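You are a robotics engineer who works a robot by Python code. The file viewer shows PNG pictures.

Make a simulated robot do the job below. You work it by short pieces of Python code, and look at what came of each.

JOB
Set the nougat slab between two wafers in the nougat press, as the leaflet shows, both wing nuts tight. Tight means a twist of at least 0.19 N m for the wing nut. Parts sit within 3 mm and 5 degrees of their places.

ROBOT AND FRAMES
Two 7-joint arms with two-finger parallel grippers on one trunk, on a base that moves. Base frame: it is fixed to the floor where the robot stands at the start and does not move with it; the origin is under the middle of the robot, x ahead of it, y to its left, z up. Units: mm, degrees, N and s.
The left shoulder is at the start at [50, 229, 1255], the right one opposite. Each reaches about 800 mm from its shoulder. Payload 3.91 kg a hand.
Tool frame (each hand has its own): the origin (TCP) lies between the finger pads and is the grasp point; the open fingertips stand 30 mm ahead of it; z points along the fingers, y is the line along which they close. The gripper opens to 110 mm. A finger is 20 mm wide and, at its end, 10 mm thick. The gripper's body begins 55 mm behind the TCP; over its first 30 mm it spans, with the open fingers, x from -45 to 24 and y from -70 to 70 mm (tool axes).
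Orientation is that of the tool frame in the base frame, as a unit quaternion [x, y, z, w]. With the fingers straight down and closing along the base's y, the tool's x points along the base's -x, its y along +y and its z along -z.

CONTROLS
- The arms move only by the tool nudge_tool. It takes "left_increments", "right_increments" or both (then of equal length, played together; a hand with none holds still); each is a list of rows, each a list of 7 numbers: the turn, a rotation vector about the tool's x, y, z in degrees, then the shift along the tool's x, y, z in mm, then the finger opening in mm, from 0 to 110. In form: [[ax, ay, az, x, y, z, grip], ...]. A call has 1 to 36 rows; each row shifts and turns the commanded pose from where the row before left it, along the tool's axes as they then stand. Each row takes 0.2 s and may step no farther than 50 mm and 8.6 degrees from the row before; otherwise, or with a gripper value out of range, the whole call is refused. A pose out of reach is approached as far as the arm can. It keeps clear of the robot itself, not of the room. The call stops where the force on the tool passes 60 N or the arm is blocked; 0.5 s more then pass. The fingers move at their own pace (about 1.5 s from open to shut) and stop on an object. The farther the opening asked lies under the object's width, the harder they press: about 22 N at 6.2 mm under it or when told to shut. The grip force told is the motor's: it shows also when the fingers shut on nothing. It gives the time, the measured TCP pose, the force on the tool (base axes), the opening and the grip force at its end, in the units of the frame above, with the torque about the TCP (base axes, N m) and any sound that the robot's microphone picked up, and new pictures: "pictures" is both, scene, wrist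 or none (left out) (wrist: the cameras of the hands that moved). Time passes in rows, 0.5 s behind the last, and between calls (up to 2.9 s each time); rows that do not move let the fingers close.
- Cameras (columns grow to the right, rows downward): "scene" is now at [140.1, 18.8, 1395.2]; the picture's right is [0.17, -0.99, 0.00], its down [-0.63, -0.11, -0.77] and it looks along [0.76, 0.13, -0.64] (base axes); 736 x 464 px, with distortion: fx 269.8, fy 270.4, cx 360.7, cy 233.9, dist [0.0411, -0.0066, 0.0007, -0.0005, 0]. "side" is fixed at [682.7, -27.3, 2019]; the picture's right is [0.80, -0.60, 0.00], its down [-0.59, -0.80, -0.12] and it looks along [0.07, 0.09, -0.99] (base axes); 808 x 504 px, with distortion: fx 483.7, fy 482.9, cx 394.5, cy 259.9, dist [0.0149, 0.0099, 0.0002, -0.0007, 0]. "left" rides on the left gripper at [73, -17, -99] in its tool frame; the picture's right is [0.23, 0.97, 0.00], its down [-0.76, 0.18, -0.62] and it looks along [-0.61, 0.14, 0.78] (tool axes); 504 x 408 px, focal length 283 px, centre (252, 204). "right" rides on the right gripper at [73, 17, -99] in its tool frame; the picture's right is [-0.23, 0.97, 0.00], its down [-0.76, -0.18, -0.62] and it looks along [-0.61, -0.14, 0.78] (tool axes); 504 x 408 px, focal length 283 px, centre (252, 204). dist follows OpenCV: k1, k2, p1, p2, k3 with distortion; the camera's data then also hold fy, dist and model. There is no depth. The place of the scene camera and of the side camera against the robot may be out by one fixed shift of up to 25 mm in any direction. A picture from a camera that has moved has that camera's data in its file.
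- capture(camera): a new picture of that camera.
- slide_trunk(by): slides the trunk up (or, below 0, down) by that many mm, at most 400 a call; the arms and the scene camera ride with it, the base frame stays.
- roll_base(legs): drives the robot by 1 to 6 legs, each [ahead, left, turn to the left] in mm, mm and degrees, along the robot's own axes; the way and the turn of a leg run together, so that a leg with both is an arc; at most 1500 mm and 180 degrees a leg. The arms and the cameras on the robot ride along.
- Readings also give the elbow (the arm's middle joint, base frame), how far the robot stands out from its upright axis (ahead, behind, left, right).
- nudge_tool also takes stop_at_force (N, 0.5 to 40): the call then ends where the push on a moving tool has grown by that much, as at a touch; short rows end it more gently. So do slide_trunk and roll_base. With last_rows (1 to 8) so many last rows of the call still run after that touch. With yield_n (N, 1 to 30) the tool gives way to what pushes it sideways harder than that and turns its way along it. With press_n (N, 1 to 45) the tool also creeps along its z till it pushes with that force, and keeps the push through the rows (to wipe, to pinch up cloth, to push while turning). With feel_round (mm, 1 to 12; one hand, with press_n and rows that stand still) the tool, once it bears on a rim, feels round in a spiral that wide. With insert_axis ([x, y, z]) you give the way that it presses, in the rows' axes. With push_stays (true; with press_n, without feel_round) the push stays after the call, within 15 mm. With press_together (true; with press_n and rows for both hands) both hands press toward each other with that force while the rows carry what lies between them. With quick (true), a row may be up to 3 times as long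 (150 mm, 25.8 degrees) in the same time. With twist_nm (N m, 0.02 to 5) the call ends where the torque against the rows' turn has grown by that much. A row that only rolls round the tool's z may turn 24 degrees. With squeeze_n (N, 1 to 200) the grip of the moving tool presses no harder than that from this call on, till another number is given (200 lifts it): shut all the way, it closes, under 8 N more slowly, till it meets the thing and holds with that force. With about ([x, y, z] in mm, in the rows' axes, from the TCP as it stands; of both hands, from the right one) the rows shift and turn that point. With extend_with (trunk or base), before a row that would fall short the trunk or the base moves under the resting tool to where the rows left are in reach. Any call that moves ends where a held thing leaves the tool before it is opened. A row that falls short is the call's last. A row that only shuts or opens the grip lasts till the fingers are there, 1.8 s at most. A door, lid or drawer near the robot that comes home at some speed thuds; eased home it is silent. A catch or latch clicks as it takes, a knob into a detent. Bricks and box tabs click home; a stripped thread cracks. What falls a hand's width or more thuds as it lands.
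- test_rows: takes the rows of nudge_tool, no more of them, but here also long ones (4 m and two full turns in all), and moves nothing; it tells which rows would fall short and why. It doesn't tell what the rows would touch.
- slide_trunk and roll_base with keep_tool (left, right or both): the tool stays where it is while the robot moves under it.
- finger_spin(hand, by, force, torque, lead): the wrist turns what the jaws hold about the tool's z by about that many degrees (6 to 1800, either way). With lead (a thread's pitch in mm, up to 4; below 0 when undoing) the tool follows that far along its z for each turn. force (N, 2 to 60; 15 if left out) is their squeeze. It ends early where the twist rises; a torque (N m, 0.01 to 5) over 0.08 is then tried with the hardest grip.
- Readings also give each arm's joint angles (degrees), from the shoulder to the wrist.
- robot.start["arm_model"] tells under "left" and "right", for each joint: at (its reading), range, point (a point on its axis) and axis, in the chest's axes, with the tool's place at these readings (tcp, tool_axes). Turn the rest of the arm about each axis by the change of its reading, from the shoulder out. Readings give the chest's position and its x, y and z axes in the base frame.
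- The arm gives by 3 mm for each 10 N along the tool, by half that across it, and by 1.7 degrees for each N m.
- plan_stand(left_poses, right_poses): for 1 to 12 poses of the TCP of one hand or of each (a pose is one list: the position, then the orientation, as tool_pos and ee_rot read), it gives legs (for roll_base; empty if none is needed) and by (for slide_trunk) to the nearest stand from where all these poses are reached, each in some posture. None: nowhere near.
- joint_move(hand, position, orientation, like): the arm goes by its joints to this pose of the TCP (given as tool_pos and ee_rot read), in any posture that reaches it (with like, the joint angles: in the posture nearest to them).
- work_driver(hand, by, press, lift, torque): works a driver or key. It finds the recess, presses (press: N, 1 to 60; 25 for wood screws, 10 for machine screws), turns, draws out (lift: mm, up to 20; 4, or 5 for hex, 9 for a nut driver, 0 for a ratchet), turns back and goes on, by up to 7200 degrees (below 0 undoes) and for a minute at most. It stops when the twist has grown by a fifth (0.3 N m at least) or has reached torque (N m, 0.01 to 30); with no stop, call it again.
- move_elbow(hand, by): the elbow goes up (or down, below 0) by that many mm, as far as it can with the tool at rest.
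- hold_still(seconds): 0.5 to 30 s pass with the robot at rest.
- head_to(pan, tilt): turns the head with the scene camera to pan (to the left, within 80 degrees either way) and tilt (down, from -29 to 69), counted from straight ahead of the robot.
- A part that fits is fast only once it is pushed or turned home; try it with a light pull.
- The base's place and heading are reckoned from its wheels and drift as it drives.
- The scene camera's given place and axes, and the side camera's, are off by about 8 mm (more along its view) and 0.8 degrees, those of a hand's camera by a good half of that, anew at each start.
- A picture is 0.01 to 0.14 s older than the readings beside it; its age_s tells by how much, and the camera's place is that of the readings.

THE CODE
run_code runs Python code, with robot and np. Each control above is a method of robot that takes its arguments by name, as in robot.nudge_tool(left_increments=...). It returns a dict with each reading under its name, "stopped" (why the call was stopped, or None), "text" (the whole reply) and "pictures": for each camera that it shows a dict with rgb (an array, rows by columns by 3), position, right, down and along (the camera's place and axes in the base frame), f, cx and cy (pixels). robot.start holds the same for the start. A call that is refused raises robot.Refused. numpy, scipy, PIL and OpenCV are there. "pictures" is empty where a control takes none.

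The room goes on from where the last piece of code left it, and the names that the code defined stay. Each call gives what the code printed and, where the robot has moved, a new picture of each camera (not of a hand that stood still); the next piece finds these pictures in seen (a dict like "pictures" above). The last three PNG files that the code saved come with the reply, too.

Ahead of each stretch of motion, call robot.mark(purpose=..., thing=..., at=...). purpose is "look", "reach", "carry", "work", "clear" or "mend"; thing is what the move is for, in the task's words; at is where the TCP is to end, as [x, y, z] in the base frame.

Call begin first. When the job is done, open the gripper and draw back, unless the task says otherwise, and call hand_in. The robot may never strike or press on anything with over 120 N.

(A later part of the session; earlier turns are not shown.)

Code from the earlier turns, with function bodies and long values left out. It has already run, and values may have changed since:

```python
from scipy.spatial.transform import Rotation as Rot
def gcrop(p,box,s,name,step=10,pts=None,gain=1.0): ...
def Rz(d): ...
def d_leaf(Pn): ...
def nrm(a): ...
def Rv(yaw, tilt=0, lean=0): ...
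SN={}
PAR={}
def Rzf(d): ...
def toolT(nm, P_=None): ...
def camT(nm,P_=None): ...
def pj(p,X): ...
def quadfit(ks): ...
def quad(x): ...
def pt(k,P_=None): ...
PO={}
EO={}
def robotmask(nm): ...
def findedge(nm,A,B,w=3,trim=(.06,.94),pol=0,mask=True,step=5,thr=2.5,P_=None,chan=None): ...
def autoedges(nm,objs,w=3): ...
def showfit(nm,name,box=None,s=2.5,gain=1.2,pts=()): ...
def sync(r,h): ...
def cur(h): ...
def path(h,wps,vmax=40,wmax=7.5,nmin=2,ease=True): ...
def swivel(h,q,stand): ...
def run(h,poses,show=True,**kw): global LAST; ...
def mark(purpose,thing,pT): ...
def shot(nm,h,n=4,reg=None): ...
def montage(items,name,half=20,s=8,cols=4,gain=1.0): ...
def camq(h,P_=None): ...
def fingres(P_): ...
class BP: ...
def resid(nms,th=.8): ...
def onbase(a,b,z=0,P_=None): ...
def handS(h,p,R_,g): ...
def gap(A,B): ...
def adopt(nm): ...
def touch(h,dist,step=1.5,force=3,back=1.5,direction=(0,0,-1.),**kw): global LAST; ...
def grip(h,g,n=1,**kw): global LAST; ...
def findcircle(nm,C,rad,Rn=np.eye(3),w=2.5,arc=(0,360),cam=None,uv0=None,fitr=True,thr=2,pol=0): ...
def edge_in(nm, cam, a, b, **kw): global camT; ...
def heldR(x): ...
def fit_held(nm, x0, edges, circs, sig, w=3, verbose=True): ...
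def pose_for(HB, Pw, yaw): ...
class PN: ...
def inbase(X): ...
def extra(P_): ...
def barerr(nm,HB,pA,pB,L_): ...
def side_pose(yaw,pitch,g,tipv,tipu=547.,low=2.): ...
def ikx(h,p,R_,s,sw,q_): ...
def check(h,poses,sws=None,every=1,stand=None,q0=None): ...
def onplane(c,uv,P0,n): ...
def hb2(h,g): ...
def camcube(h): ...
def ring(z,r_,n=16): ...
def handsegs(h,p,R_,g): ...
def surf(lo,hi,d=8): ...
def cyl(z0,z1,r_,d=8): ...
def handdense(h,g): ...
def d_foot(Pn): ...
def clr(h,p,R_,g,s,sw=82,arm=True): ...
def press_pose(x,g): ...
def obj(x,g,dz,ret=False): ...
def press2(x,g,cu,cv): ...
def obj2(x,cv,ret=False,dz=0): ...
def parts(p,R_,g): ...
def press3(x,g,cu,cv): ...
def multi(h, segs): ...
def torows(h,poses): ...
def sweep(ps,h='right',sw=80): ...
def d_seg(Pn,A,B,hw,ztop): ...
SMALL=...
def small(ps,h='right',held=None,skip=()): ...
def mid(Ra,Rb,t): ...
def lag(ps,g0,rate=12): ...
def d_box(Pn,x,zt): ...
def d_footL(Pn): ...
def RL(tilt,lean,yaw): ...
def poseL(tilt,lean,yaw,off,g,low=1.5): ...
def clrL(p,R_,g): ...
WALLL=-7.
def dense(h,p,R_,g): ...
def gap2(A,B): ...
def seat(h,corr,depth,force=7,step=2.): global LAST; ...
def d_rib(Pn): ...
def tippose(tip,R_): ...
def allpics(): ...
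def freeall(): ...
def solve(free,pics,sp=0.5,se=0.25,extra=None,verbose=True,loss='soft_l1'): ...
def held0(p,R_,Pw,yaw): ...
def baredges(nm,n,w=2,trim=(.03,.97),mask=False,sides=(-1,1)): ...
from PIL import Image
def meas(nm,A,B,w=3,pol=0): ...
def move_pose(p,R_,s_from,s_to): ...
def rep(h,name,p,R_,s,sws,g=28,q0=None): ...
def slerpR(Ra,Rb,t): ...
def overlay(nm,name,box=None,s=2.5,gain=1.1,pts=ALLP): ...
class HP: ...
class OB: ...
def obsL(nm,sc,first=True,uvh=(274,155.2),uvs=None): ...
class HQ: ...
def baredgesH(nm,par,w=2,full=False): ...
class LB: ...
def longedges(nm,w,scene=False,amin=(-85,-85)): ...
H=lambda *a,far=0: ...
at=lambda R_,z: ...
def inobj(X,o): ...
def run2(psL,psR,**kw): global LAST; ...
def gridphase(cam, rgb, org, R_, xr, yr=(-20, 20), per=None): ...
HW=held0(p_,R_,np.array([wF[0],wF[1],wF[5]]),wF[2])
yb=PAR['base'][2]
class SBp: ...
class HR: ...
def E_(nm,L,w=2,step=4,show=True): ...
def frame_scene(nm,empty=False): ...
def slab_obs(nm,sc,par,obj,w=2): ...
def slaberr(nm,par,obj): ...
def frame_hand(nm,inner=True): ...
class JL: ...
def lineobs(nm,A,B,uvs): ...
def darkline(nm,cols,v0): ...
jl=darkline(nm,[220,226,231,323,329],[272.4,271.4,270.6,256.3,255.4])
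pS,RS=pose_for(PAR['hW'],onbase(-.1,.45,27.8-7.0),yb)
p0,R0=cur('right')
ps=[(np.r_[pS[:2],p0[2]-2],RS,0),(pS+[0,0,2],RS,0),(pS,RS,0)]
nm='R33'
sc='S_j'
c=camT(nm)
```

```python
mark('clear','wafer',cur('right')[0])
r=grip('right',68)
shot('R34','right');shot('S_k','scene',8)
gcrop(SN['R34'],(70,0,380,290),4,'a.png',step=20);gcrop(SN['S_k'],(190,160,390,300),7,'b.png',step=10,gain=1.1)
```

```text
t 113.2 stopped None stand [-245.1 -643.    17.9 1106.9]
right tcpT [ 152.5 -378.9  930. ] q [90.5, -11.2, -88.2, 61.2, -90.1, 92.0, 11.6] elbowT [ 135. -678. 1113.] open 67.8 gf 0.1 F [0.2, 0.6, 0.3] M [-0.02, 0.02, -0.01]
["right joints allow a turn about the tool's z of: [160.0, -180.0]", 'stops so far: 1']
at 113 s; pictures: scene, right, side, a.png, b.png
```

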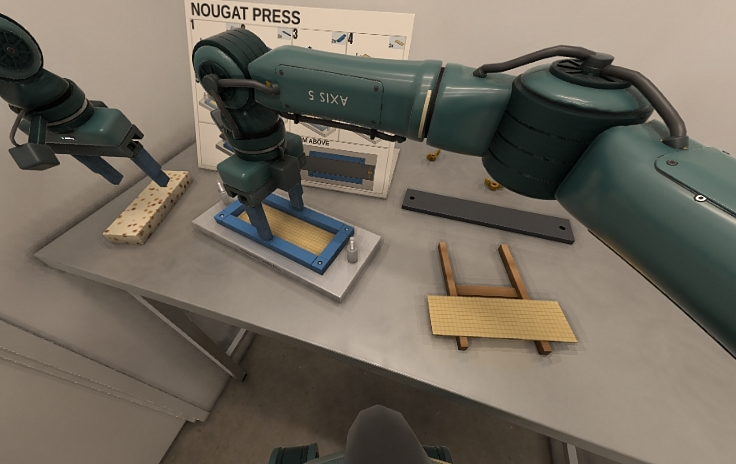

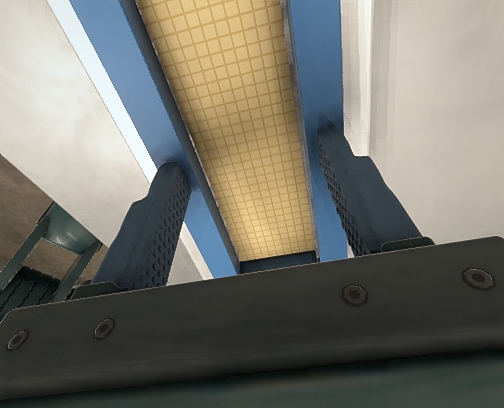

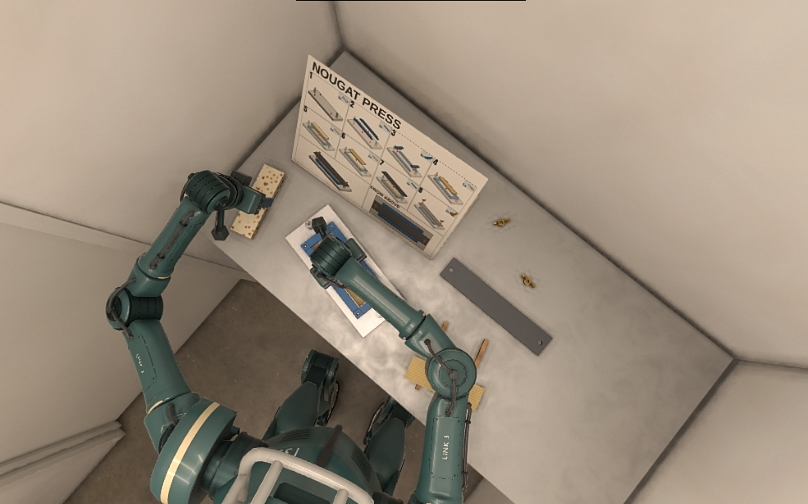

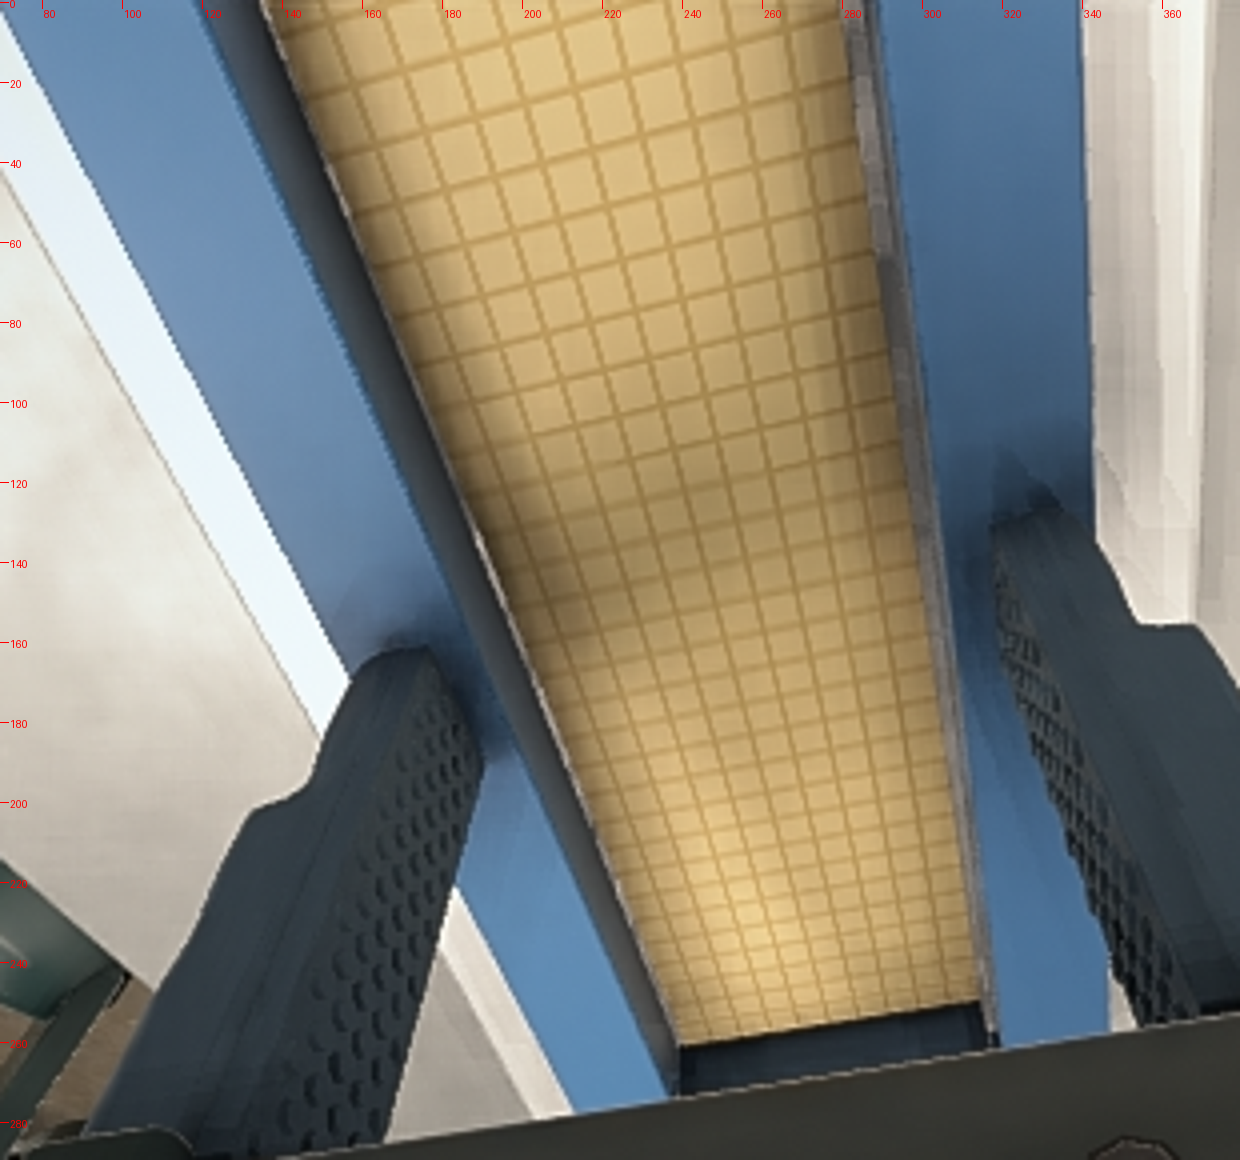

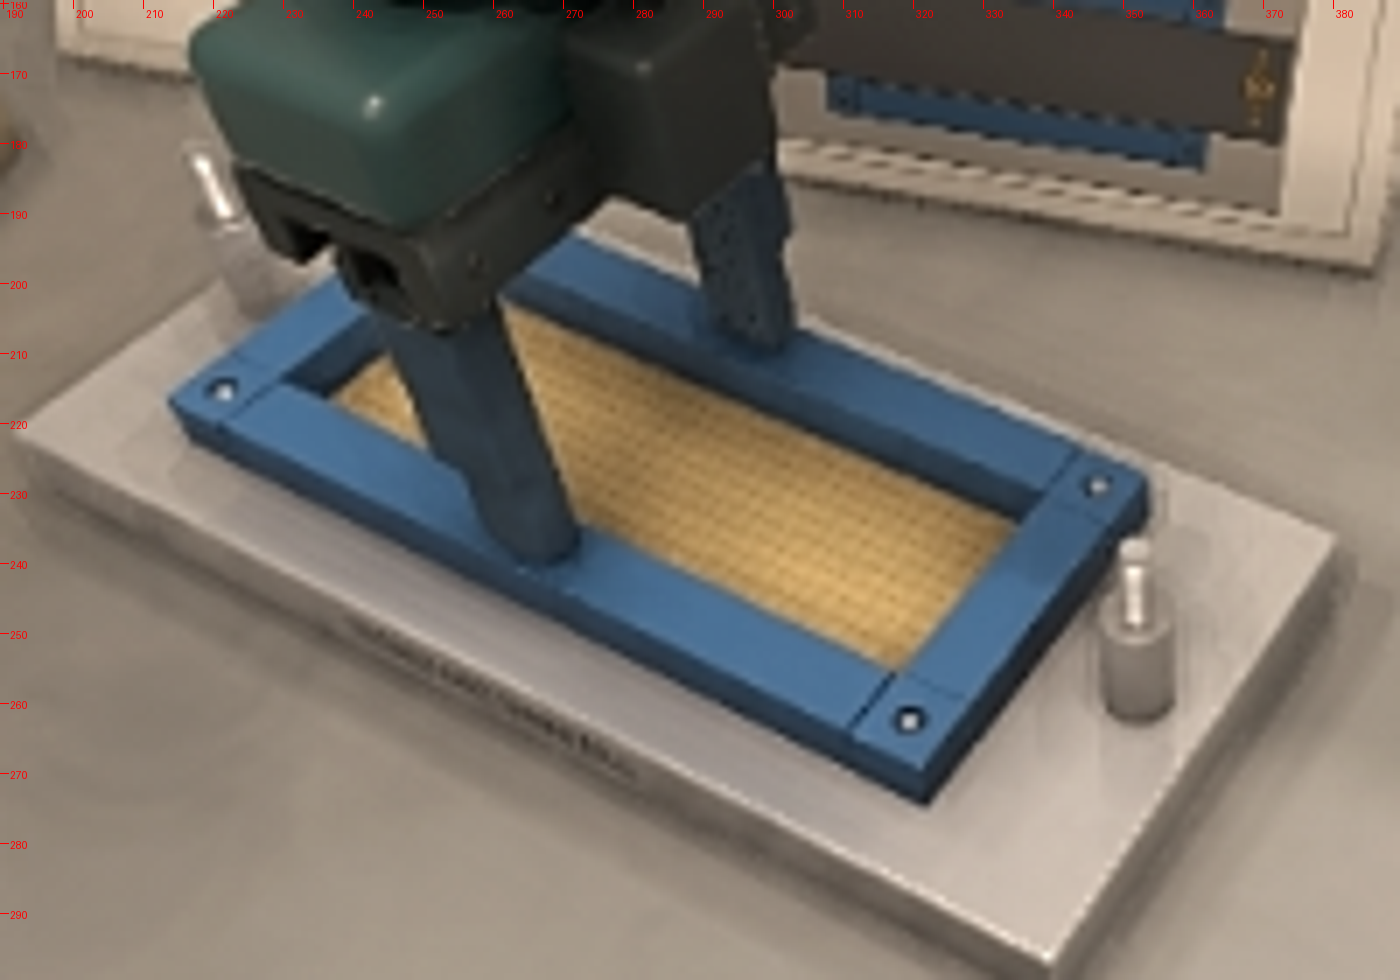

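```python
shot('L16','left');nm='L16';PO[nm]={'leafBL':(210.3,218)}
EO[nm]=E_(nm,[('nougFR','nougFL'),('nougNR','nougFR'),('nougNL','nougFL')],3,5)
solve(['n_L16'],[nm],verbose=['n_L16']);resid([nm],.3)
EO['S_k']=autoedges('S_k',['plate','wN','noug'],2)+frame_scene('S_k');PO['S_k']={}
solve(['noug','n_L16','n_S_k','n_S_h','n_L8','n_L9','n_L7','n_S_c'],['L16','S_k','S_h','L8','L9','L7','S_c','S_b','L6','L3','L2','L0'],verbose=['noug','n_L16'])
NG=PAR['noug'];RN=Rv(NG[2],11)
F,B=handdense('left',54);low=(F[:,:3]@RN.T)[:,2].min();print(low)
gN=np.array([NG[0],NG[1],0])-(RN@[1,0,25.5])*[1,1,0];gN[2]=NG[5]-9.0-low-.5;print(gN)
adopt('L16');p0,R0=cur('left')
psL=path('left',[(gN+[0,0,22],RN,68),(gN,RN,68)],vmax=9,wmax=2);print(len(psL));check('left',psL,sws=[60,75])
wN=PAR['wN'];gW2=np.array([wN[0],wN[1],901.3]);RW2=Rv(wN[2]);p0,R0=cur('right')
psR=path('right',[(p0+[0,-2,22],R0,68),(p0+[-2,-50,46],slerpR(R0,RW2,.1),68),(np.r_[p0[:2]*.45+gW2[:2]*.55,978],slerpR(R0,RW2,.6),68),(gW2+[2,14,58],RW2,68),(gW2+[0,0,30],RW2,68)],vmax=32,wmax=7)
for q in psR: print(q[0].round())
small(psR,skip=('sR',));check('right',psR+[(gW2,RW2,68)]);print(robot.test_rows(right_increments=torows('right',psR+[(gW2,RW2,68)]))['text'])
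```

```text
L16 [13, 31, 40]
cost 5.3 n 92
n_L16 [ 0.87  0.42 -0.41  0.01 -0.02  0.06] +- [0.35 0.23 0.23 0.06 0.06 0.06]
L16 {'leafBL': [0.9, -0.9]} [0.06, -0.05, 0.04]
S_k [24, 27, 13, 11, 7, 10, 13]
cost 161.6 n 1754
noug [ 141.35 -112.57   14.43  175.1    53.46  883.07] +- [0.27 0.11 0.05 0.53 0.1  0.14]
n_L16 [ 0.93  0.49 -0.5   0.01 -0.02  0.05] +- [0.4  0.27 0.28 0.06 0.06 0.07]
-31.35690545719537
[ 137.59 -113.53  904.93]
adopt shift [ 0.37 -0.75  1.66] [0.34 0.25 0.  ]
5
 sw 60 rows 5 margin (15, 6) D 468 qend [ 54.  54. -39.  87.  65. -97.  16.] {'fing.table': (14, 4)}
 sw 75 rows 5 margin (24, 6) D 468 qend [ 68.  60. -61.  87.  75. -88.  20.] {'arm.left': (35, 0), 'fing.table': (14, 4)}
[ 151. -379.  940.]
[ 151. -386.  957.]
[ 150. -419.  972.]
[ 147. -450.  975.]
[ 141. -481.  976.]
[ 134. -513.  977.]
[ 127. -545.  978.]
[ 121. -578.  978.]
[ 115. -613.  976.]
[ 110. -648.  973.]
[ 105. -680.  967.]
[ 102. -704.  960.]
[ 100. -716.  943.]
[  99. -720.  931.]
small {'studR': (23, 4)}
 sw 89.0 rows 15 margin (6, 4) D 544 qend [ 84.  56. -88. 137. -94.  91.  -6.] {'fing.table': (11, 14)}
every row is in reach
at 113 s; pictures: scene, side
```

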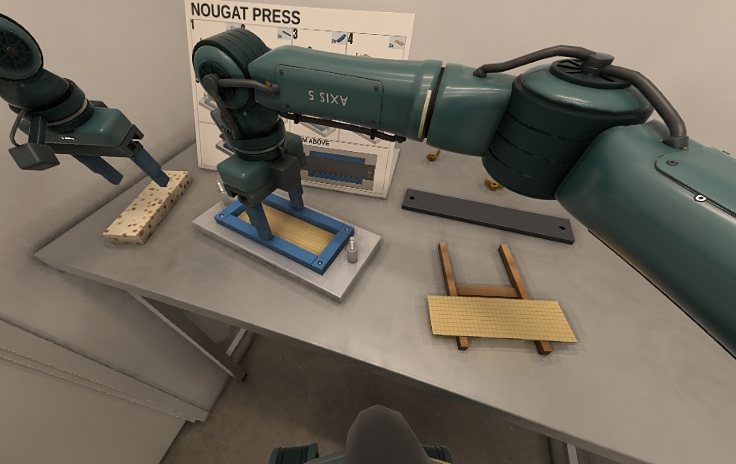

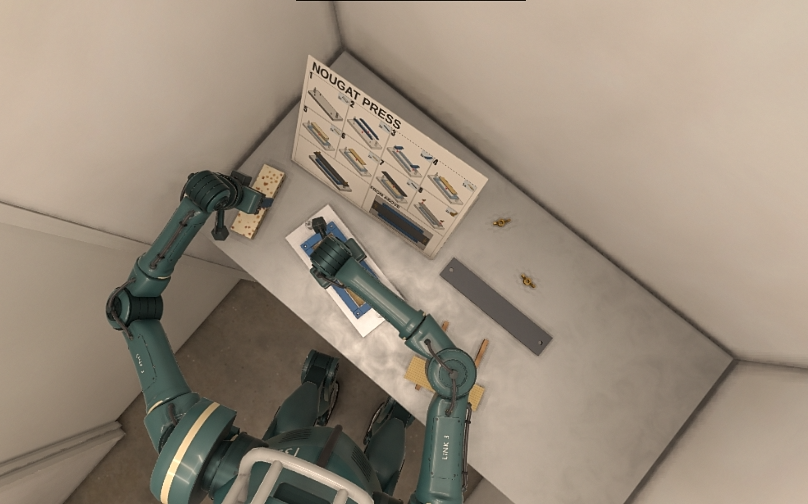

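```python
pl,Rl=cur('left')
psL2=[(pl,Rl,68)]*(len(psR)-len(psL)-1)+psL
mark('reach','nougat slab',gN)
r=run2(psL2,psR)
shot('L17','left');shot('R35','right');shot('S_l','scene',8)
overlay('L17','a.png',s=2.5);overlay('R35','b.png',s=2.5);gcrop(SN['S_l'],(90,140,390,300),5,'c.png',step=10,gain=1.1)
```

```text
t 116.5 stopped None stand [-245.2 -643.    17.9 1107. ]
left tcpT [ 137.3 -113.   904.2] q [54.1, 54.2, -39.6, 87.0, 65.0, -97.1, 16.3] elbowT [-189. -126. 1009.] open 67.4 gf 0.0 F [0.1, -0.4, -0.5] M [0.04, 0.02, 0.02]
right tcpT [  99.2 -720.3  934. ] q [85.2, 55.1, -80.9, 137.3, -88.2, 95.4, -5.4] elbowT [  132. -1016.  1092.] open 67.8 gf 0.0 F [0.1, 0.4, -0.3] M [0.02, 0.0, 0.01]
["left joints allow a turn about the tool's z of: [190.0, -170.0]", "right joints allow a turn about the tool's z of: [170.0, -160.0]", 'stops so far: 1']
   err left [-0.3  0.5 -0.7] [-0.34 -0.02  0.03] swivel 62.0
   err right [-0.2 -0.4  2.7] [ 0.24 -0.08 -0.15] swivel 85.0
at 116 s; pictures: scene, right, left, side, a.png, b.png, c.png
```

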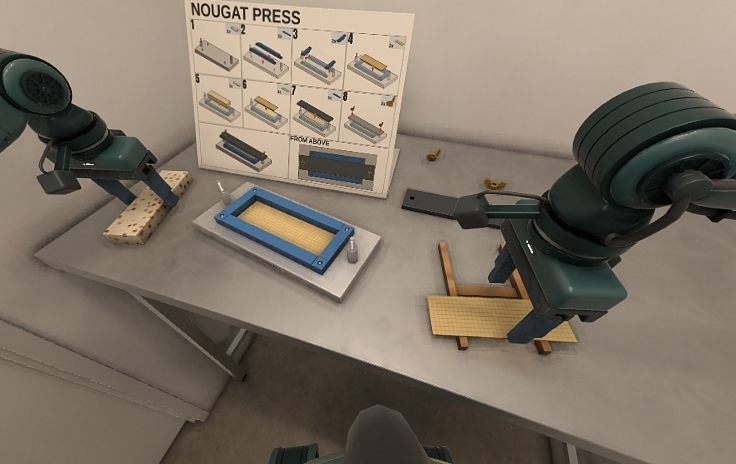

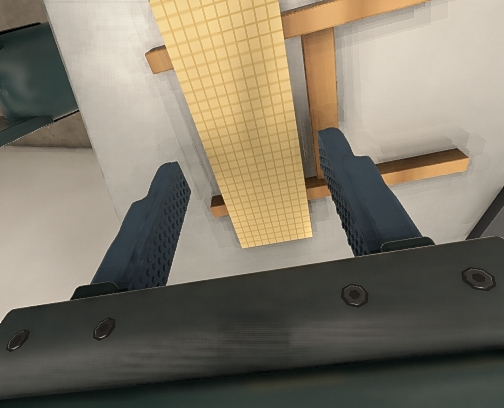

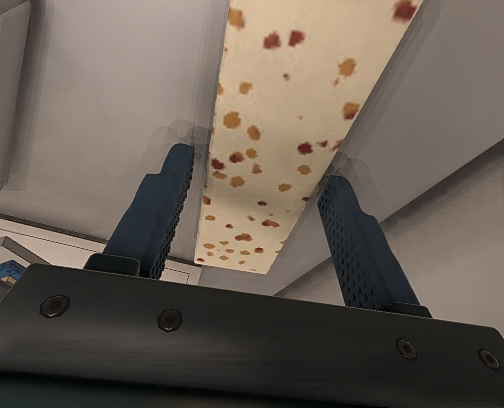

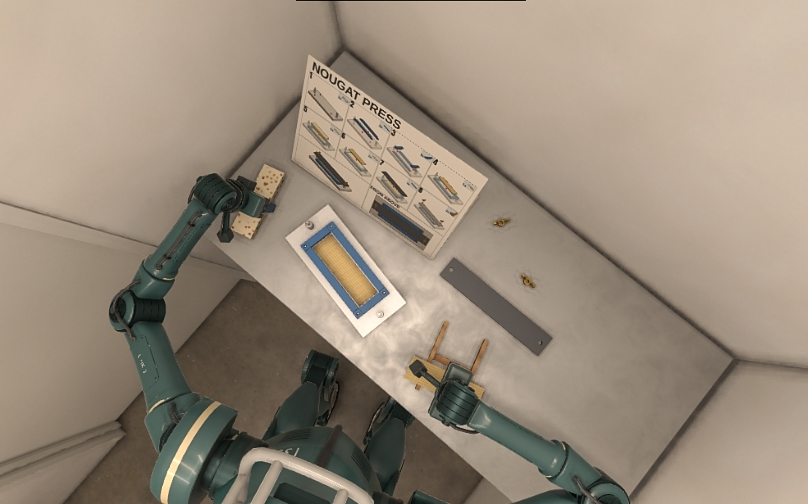

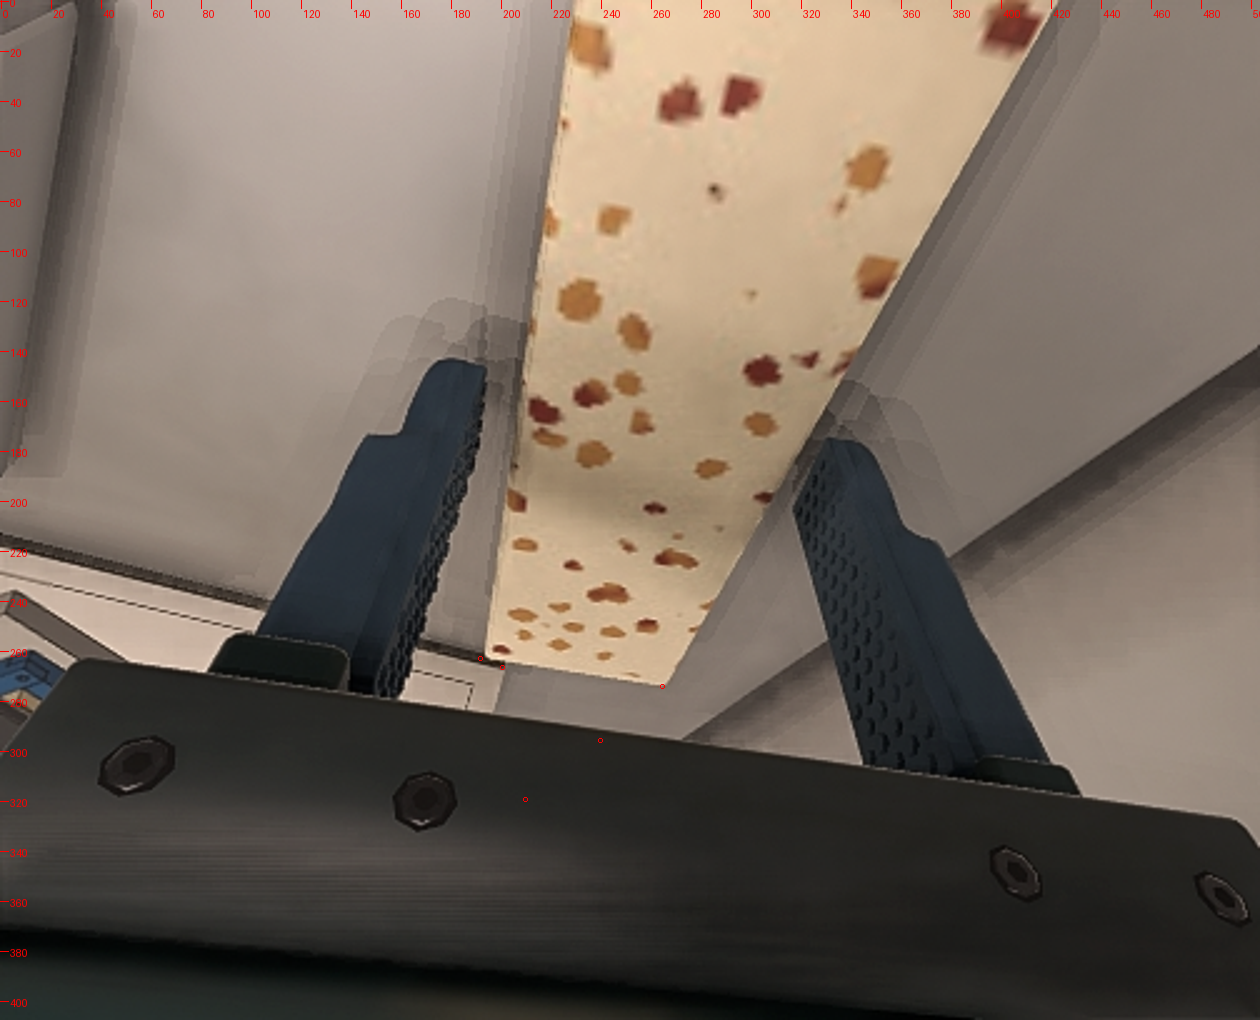

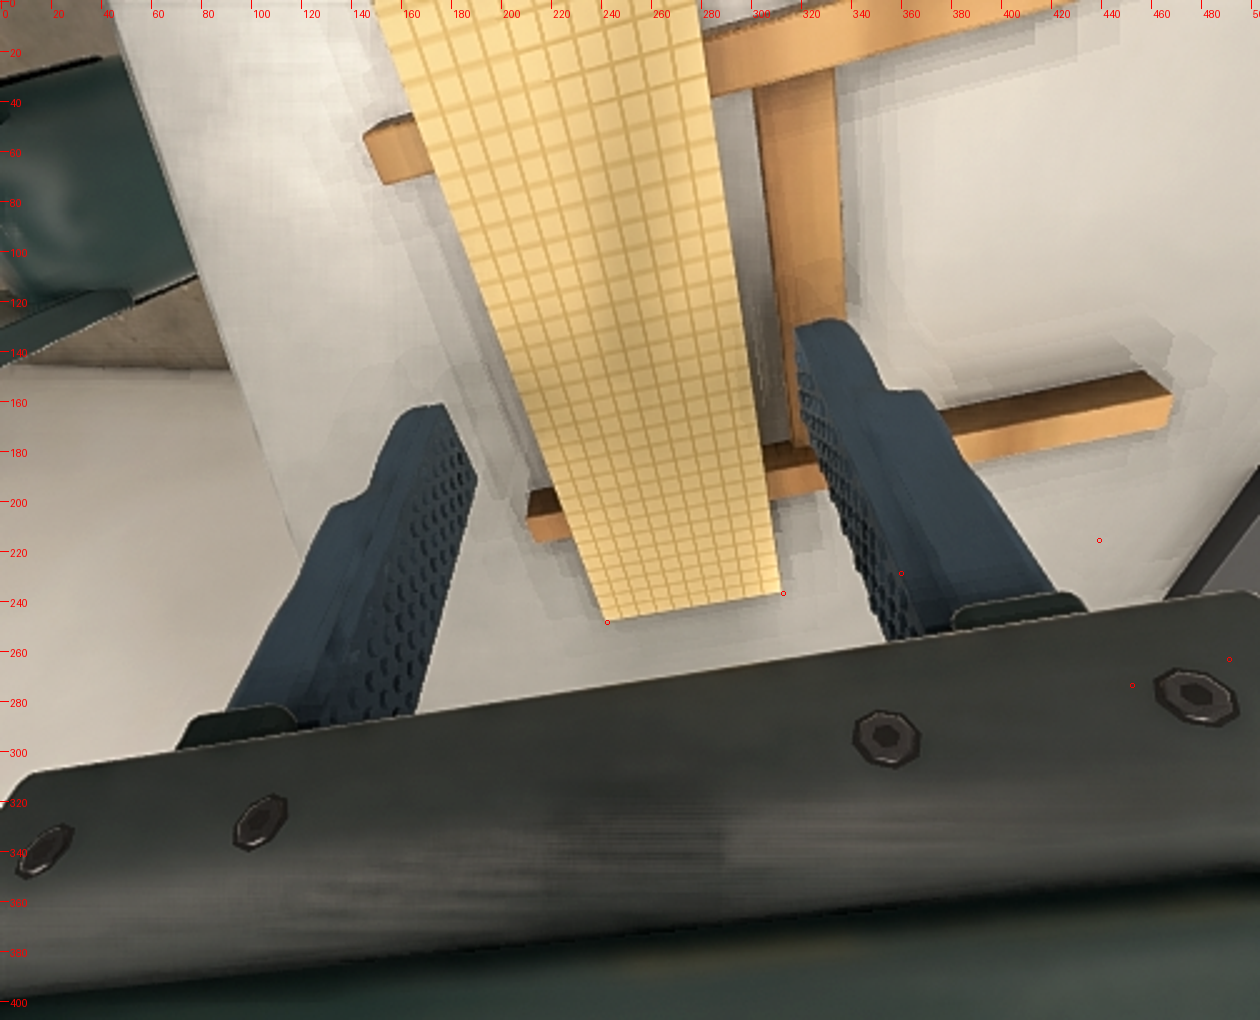

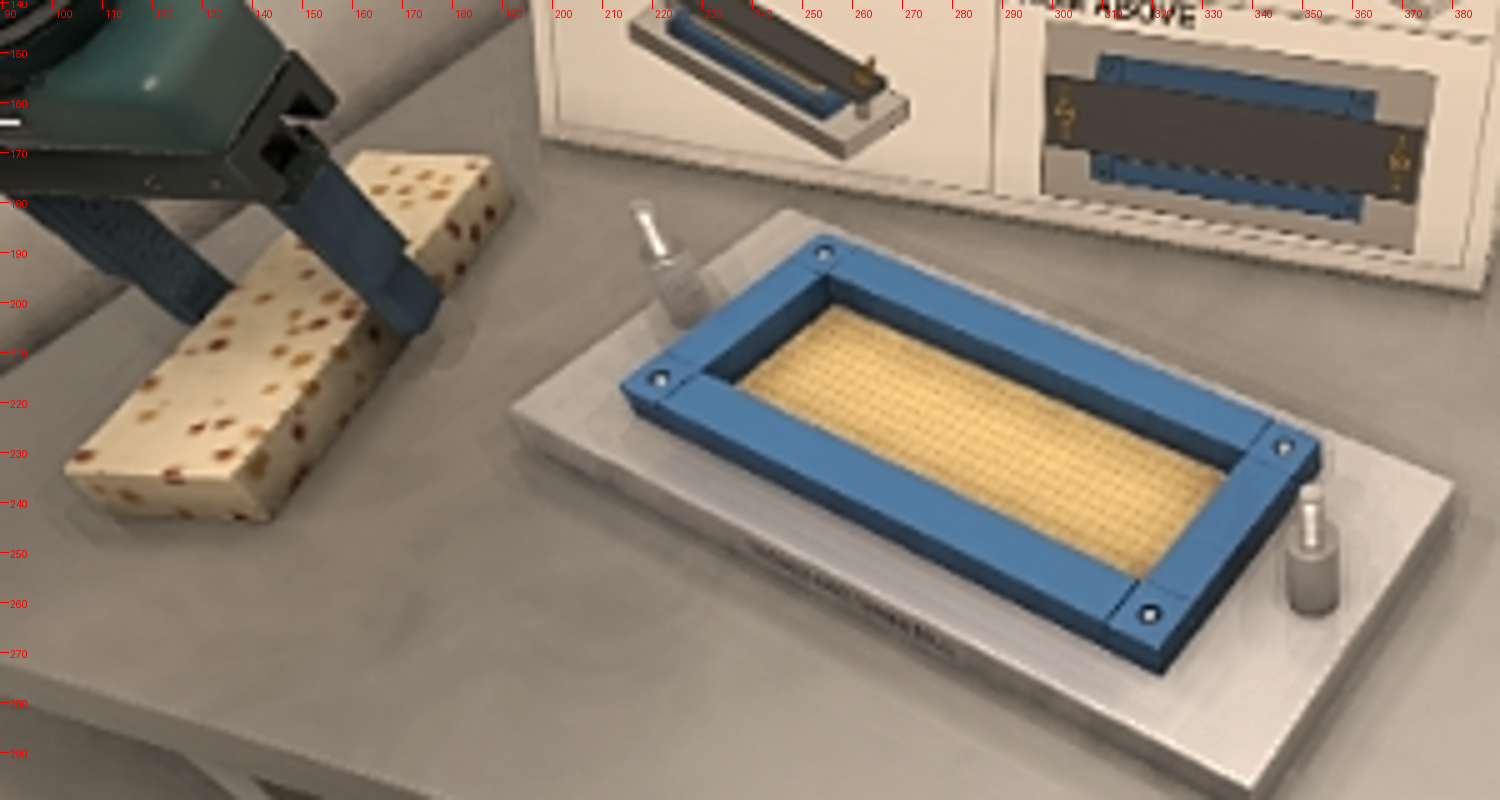

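```python
nm='L17';PO[nm]={}
EO[nm]=E_(nm,[('nougFR','nougFL'),('nougNR','nougFR'),('nougNL','nougFL')],3.5,5)
solve(['n_L17'],[nm],verbose=['n_L17']);resid([nm],.3)
p_,R_=toolT(nm);NG=PAR['noug'];F,B=handdense('left',54);print('in nougat',inobj(p_+R_@[1,0,25.5],'noug'),'lowest tip under top',NG[5]-((F[:,:3]@R_.T)[:,2].min()+p_[2]+.5),np.degrees(Rot.from_matrix(R_@RN.T).as_rotvec()))
EO['S_l']=frame_scene('S_l',True)+autoedges('S_l',['base','wN'],2);PO['S_l']={};solve(['n_S_l'],['S_l'],verbose=[])
c=camT('S_l')
for d in (22,23,24,25):
    e=edge_in('S_l',c,pt('nougNL')-[0,0,d],pt('nougNR')-[0,0,d],w=2,mask=False,step=3);e2=edge_in('S_l',c,pt('nougNR')-[0,0,d],pt('nougFR')-[0,0,d],w=2,mask=False,step=3,trim=(.05,.4))
    print(d,[None if q is None else ((pj(c,q[0](0)+q[2][:,None]*(q[1](0)-q[0](0)))-q[3])*q[4]).sum(1).mean().round(2) for q in(e,e2)])
```

```text
L17 [14, 33, 43]
cost 2.1 n 96
n_L17 [ 0.74 -0.68 -0.01  0.   -0.01  0.02] +- [0.34 0.21 0.14 0.06 0.06 0.04]
L17 {} [0.01, -0.0, 0.0]
in nougat [ -0.85   0.42 878.95] lowest tip under top 9.980612799521396 [-0.37  0.    0.04]
S_l [28, 27, 13, 11, 7, 10, 13, 9, 10, 27, 17, 19]
22 [np.float64(0.64), np.float64(-0.78)]
23 [None, np.float64(-0.29)]
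24 [np.float64(0.19), np.float64(0.21)]
25 [np.float64(-0.16), np.float64(0.73)]
at 116 s; pictures: none, as the robot has not moved
```

```python
adopt('L17')
r=grip('left',0,squeeze_n=10)
p_,R_=toolT('L17');HN=held0(p_,R_,np.array([NG[0],NG[1],NG[5]]),NG[2]);HN[1]=0;HN[3]=0;HN[5]=0;print(HN)
npts=np.array([[x,y,z] for x in np.linspace(-87.5,87.5,15) for y in np.linspace(-26.7,26.7,6) for z in(0,23.6)]);heldN=HN[:3]+npts@heldR(HN).T
pNh,RNh=pose_for(HN,onbase(-.1,.45,15.35+23.6+12),yb);print(pNh)
p0,R0=cur('left')
Rm=lambda t:Rz((yb-NG[2])*t)@R0
zc=p0[2]+(931+16-859.5)
wps=[(p0+[0,0,28],R0),(np.r_[p0[0]-6,p0[1]-35,zc-14],Rm(.08)),(np.r_[p0[0]-6,p0[1]-110,zc],Rm(.42)),(np.r_[pNh[0]-4,pNh[1]+70,zc+2],Rm(.82)),(np.r_[pNh[0],pNh[1]+6,zc-8],RNh),(pNh,RNh)]
ps=path('left',wps,vmax=26,wmax=7.5)
for q in ps:
    X=heldN@q[1].T+q[0];print(q[0].round(),'zmin',X[:,2].min().round(),'card',d_leaf(X).min().round(),'wall',(WALLL-X[:,1]).min().round(),'stud',[int(d_seg(X,*SMALL[k]).min()) for k in('studL','studR')],'gap',int(gap2(dense('left',q[0],q[1],54),dense('right',*cur('right'),68))))
small([(a,b,54) for a,b,c_ in ps],'left',heldN,skip=('sR',));check('left',ps,sws=[62,72,82]);print(robot.test_rows(left_increments=torows('left',ps))['text'])
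```

```text
adopt shift [-0.93  0.35 -0.76] [-0.37  0.    0.04]
t 117.6 stopped None stand [-245.1 -643.    17.9 1106.9]
left tcpT [ 136.8 -113.   906.4] q [54.2, 54.1, -39.6, 87.1, 65.0, -97.3, 16.4] elbowT [-189. -126. 1009.] open 54.1 gf 8.7 F [-0.4, -0.1, -1.5] M [0.0, 0.0, 0.02]
["left joints allow a turn about the tool's z of: [190.0, -170.0]", 'stops so far: 1']
[-0.62  0.   21.61  0.   10.91  0.  ]
[ 152.14 -374.25  954.11]
[ 137. -113.  914.] zmin 869.0 card 41.0 wall 57.0 stud [105, 344] gap 439
[ 137. -113.  934.] zmin 889.0 card 48.0 wall 58.0 stud [105, 344] gap 438
[ 133. -128.  961.] zmin 916.0 card 66.0 wall 79.0 stud [91, 337] gap 426
[ 131. -149.  978.] zmin 933.0 card 80.0 wall 107.0 stud [67, 321] gap 408
[ 131. -165.  983.] zmin 938.0 card 81.0 wall 127.0 stud [45, 306] gap 395
[ 131. -181.  987.] zmin 942.0 card 83.0 wall 131.0 stud [24, 285] gap 378
[ 131. -196.  989.] zmin 944.0 card 86.0 wall 136.0 stud [14, 259] gap 362
[ 131. -211.  991.] zmin 946.0 card 90.0 wall 142.0 stud [16, 232] gap 348
[ 131. -226.  992.] zmin 947.0 card 95.0 wall 149.0 stud [17, 206] gap 336
[ 132. -240.  992.] zmin 948.0 card 101.0 wall 156.0 stud [17, 183] gap 326
[ 136. -253.  993.] zmin 948.0 card 106.0 wall 164.0 stud [18, 163] gap 318
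[ 140. -266.  993.] zmin 948.0 card 111.0 wall 174.0 stud [19, 144] gap 310
[ 144. -280.  994.] zmin 949.0 card 118.0 wall 186.0 stud [20, 126] gap 300
[ 147. -296.  994.] zmin 949.0 card 127.0 wall 203.0 stud [19, 109] gap 285
[ 149. -318.  993.] zmin 948.0 card 137.0 wall 226.0 stud [18, 88] gap 265
[ 151. -348.  990.] zmin 945.0 card 128.0 wall 257.0 stud [17, 61] gap 237
[ 152. -368.  984.] zmin 939.0 card 116.0 wall 275.0 stud [31, 41] gap 218
[ 152. -373.  966.] zmin 921.0 card 107.0 wall 280.0 stud [35, 36] gap 213
[ 152. -374.  954.] zmin 909.0 card 102.0 wall 281.0 stud [36, 35] gap 213
small {'held.leaf': (41, 0), 'studL': (14, 6)}
 sw 62 rows 19 margin (4, 6) D 469 qend [  70.   33.  -57.   97.   85. -108.  -60.] {'fing.table': (23, 0), 'arm.left': (43, 3)}
 sw 72 rows 19 margin (11, 6) D 469 qend [  78.   36.  -67.   97.   92. -101.  -59.] {'fing.table': (23, 0), 'arm.left': (35, 3)}
 sw 82 rows 19 margin (18, 6) D 469 qend [ 86.  38. -79.  97.  98. -94. -60.] {'fing.table': (23, 0), 'arm.left': (32, 1)}
every row is in reach
at 118 s; pictures: scene, left, side
```

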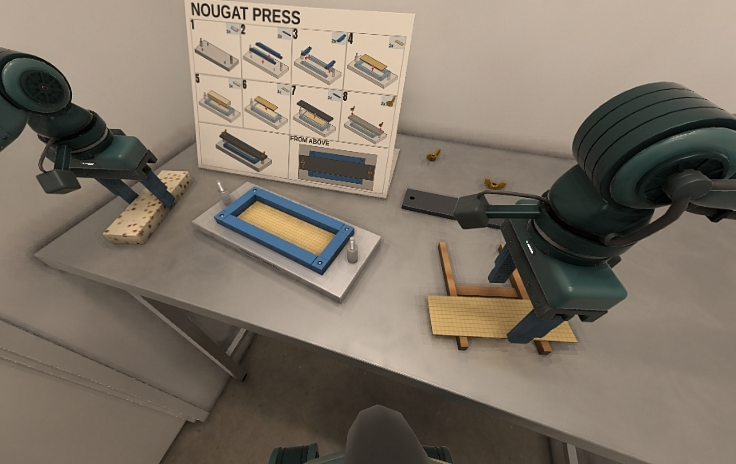

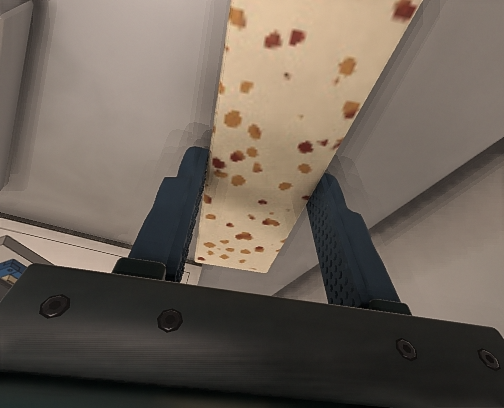

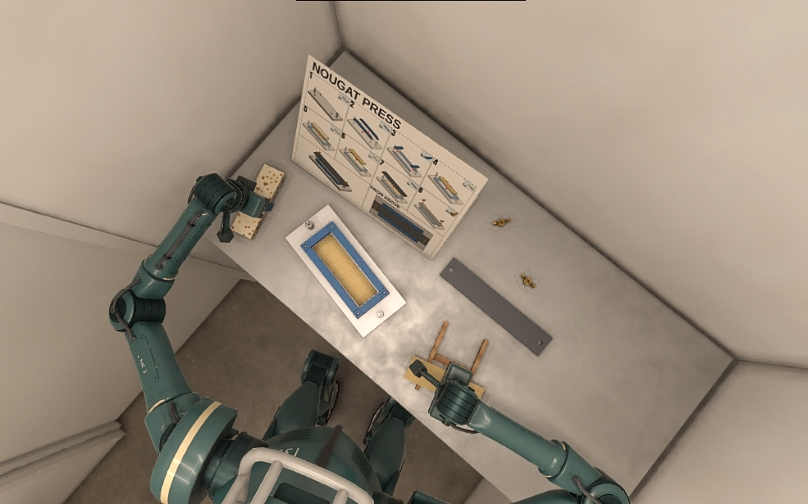

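```python
shot('L18','left')
mark('carry','nougat slab',pNh-[0,0,25])
r=run('left',[(p0+[0,0,5],R0,0),(p0+[0,0,14],R0,0)])
shot('L19','left')
a=SN['L18']['rgb'].astype(float);b=SN['L19']['rgb'].astype(float)
Image.fromarray(np.clip(np.hstack([a,b,128+2*(a-b)]),0,255).astype(np.uint8)).save('a.png')
```

```text
t 118.6 stopped None stand [-245.1 -642.9   17.9 1106.9]
left tcpT [ 136.5 -114.1  918.8] q [55.8, 53.9, -39.2, 87.1, 65.4, -99.2, 16.5] elbowT [-178. -129. 1013.] open 54.1 gf 8.6 F [-0.1, -0.5, -2.2] M [0.0, -0.02, 0.02]
["left joints allow a turn about the tool's z of: [190.0, -160.0]", 'stops so far: 1']
   err [-0.2 -0.9  0.6] [-0.09  0.09 -0.01] swivel 61.0
at 119 s; pictures: scene, left, side, a.png
```

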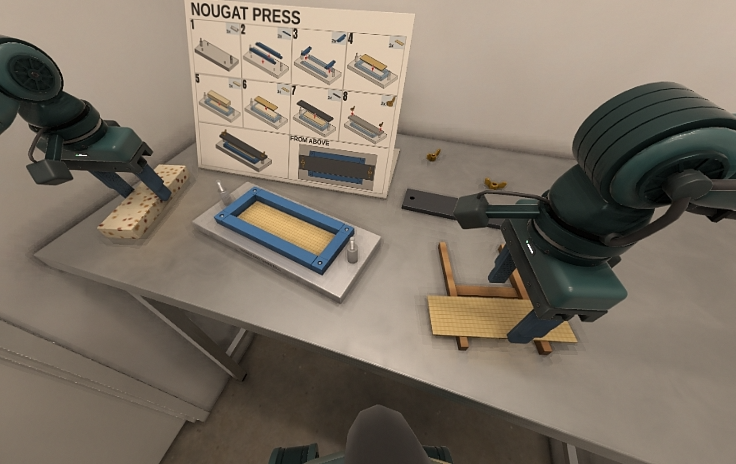

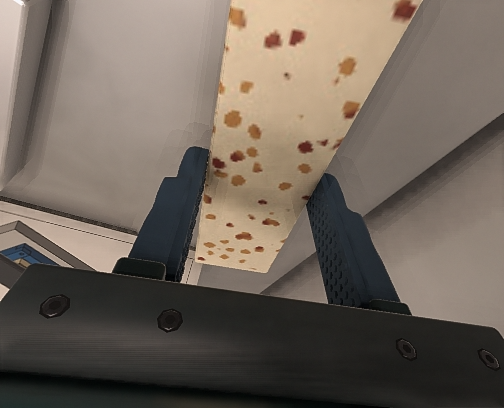

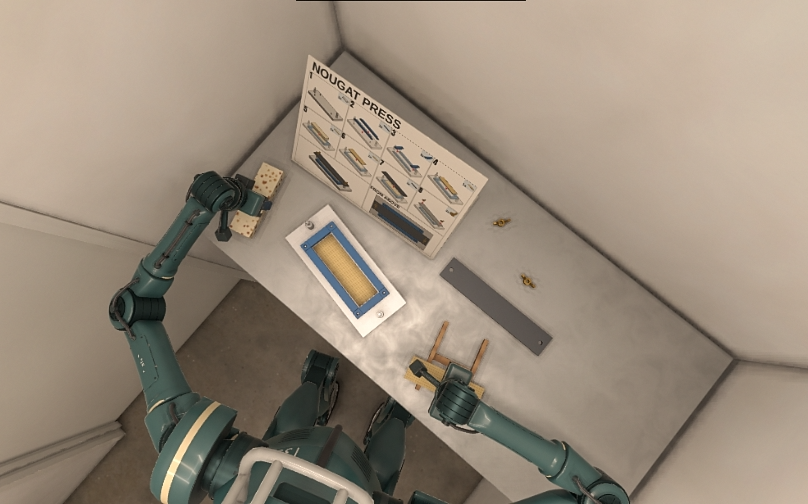

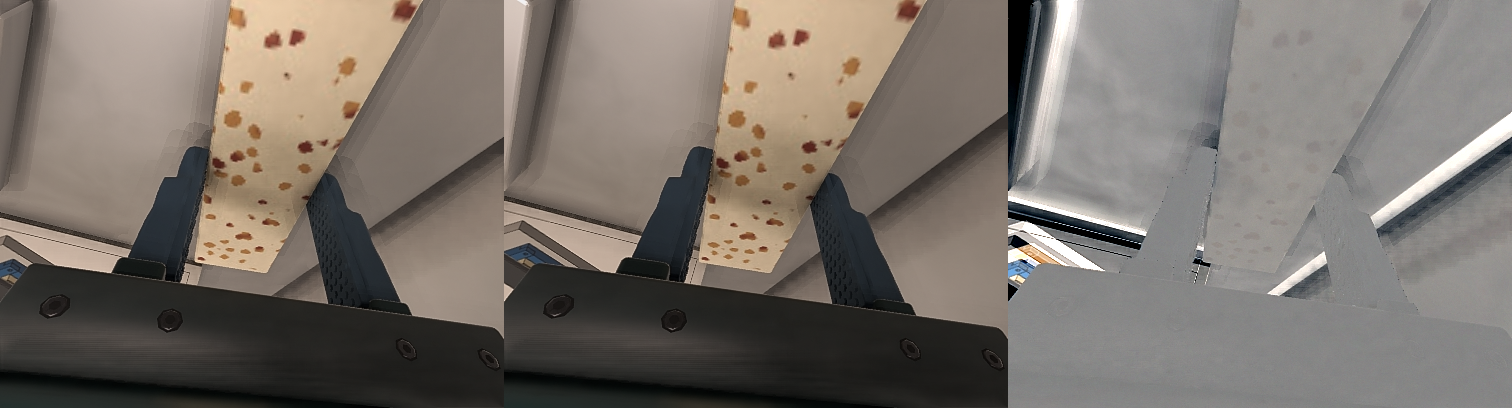

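```python
wps=[(p0+[0,-2,38],R0),(np.r_[p0[0]-6,p0[1]-35,zc-12],Rm(.08)),(np.r_[p0[0]-6,p0[1]-110,zc],Rm(.42)),(np.r_[pNh[0]-4,pNh[1]+70,zc+2],Rm(.82)),(np.r_[pNh[0],pNh[1]+6,zc-8],RNh),(pNh,RNh)]
ps=path('left',wps,vmax=26,wmax=7.5)
small([(a,b,54) for a,b,c_ in ps],'left',heldN,skip=('sR',))
r=run('left',ps)
shot('L20','left');shot('S_m','scene',8)
overlay('L20','a.png',s=2.5);gcrop(SN['S_m'],(190,160,390,300),7,'b.png',step=10,gain=1.1)
```

```text
small {'held.leaf': (45, 0), 'studL': (15, 6)}
t 122.9 stopped None stand [-245.7 -643.3   17.9 1101.8]
left tcpT [ 154.4 -374.5  953.9] q [80.9, 36.6, -70.6, 96.1, 93.8, -99.5, -59.6] elbowT [ -76. -170. 1064.] open 54.1 gf 8.5 F [0.9, -0.6, -2.9] M [0.03, 0.0, 0.04]
["left joints allow a turn about the tool's z of: [110.0, -230.0]", 'stops so far: 1']
   err [ 2.2 -0.2 -0.2] [0.15 0.19 0.07] swivel 75.0
at 123 s; pictures: scene, left, side, a.png, b.png
```

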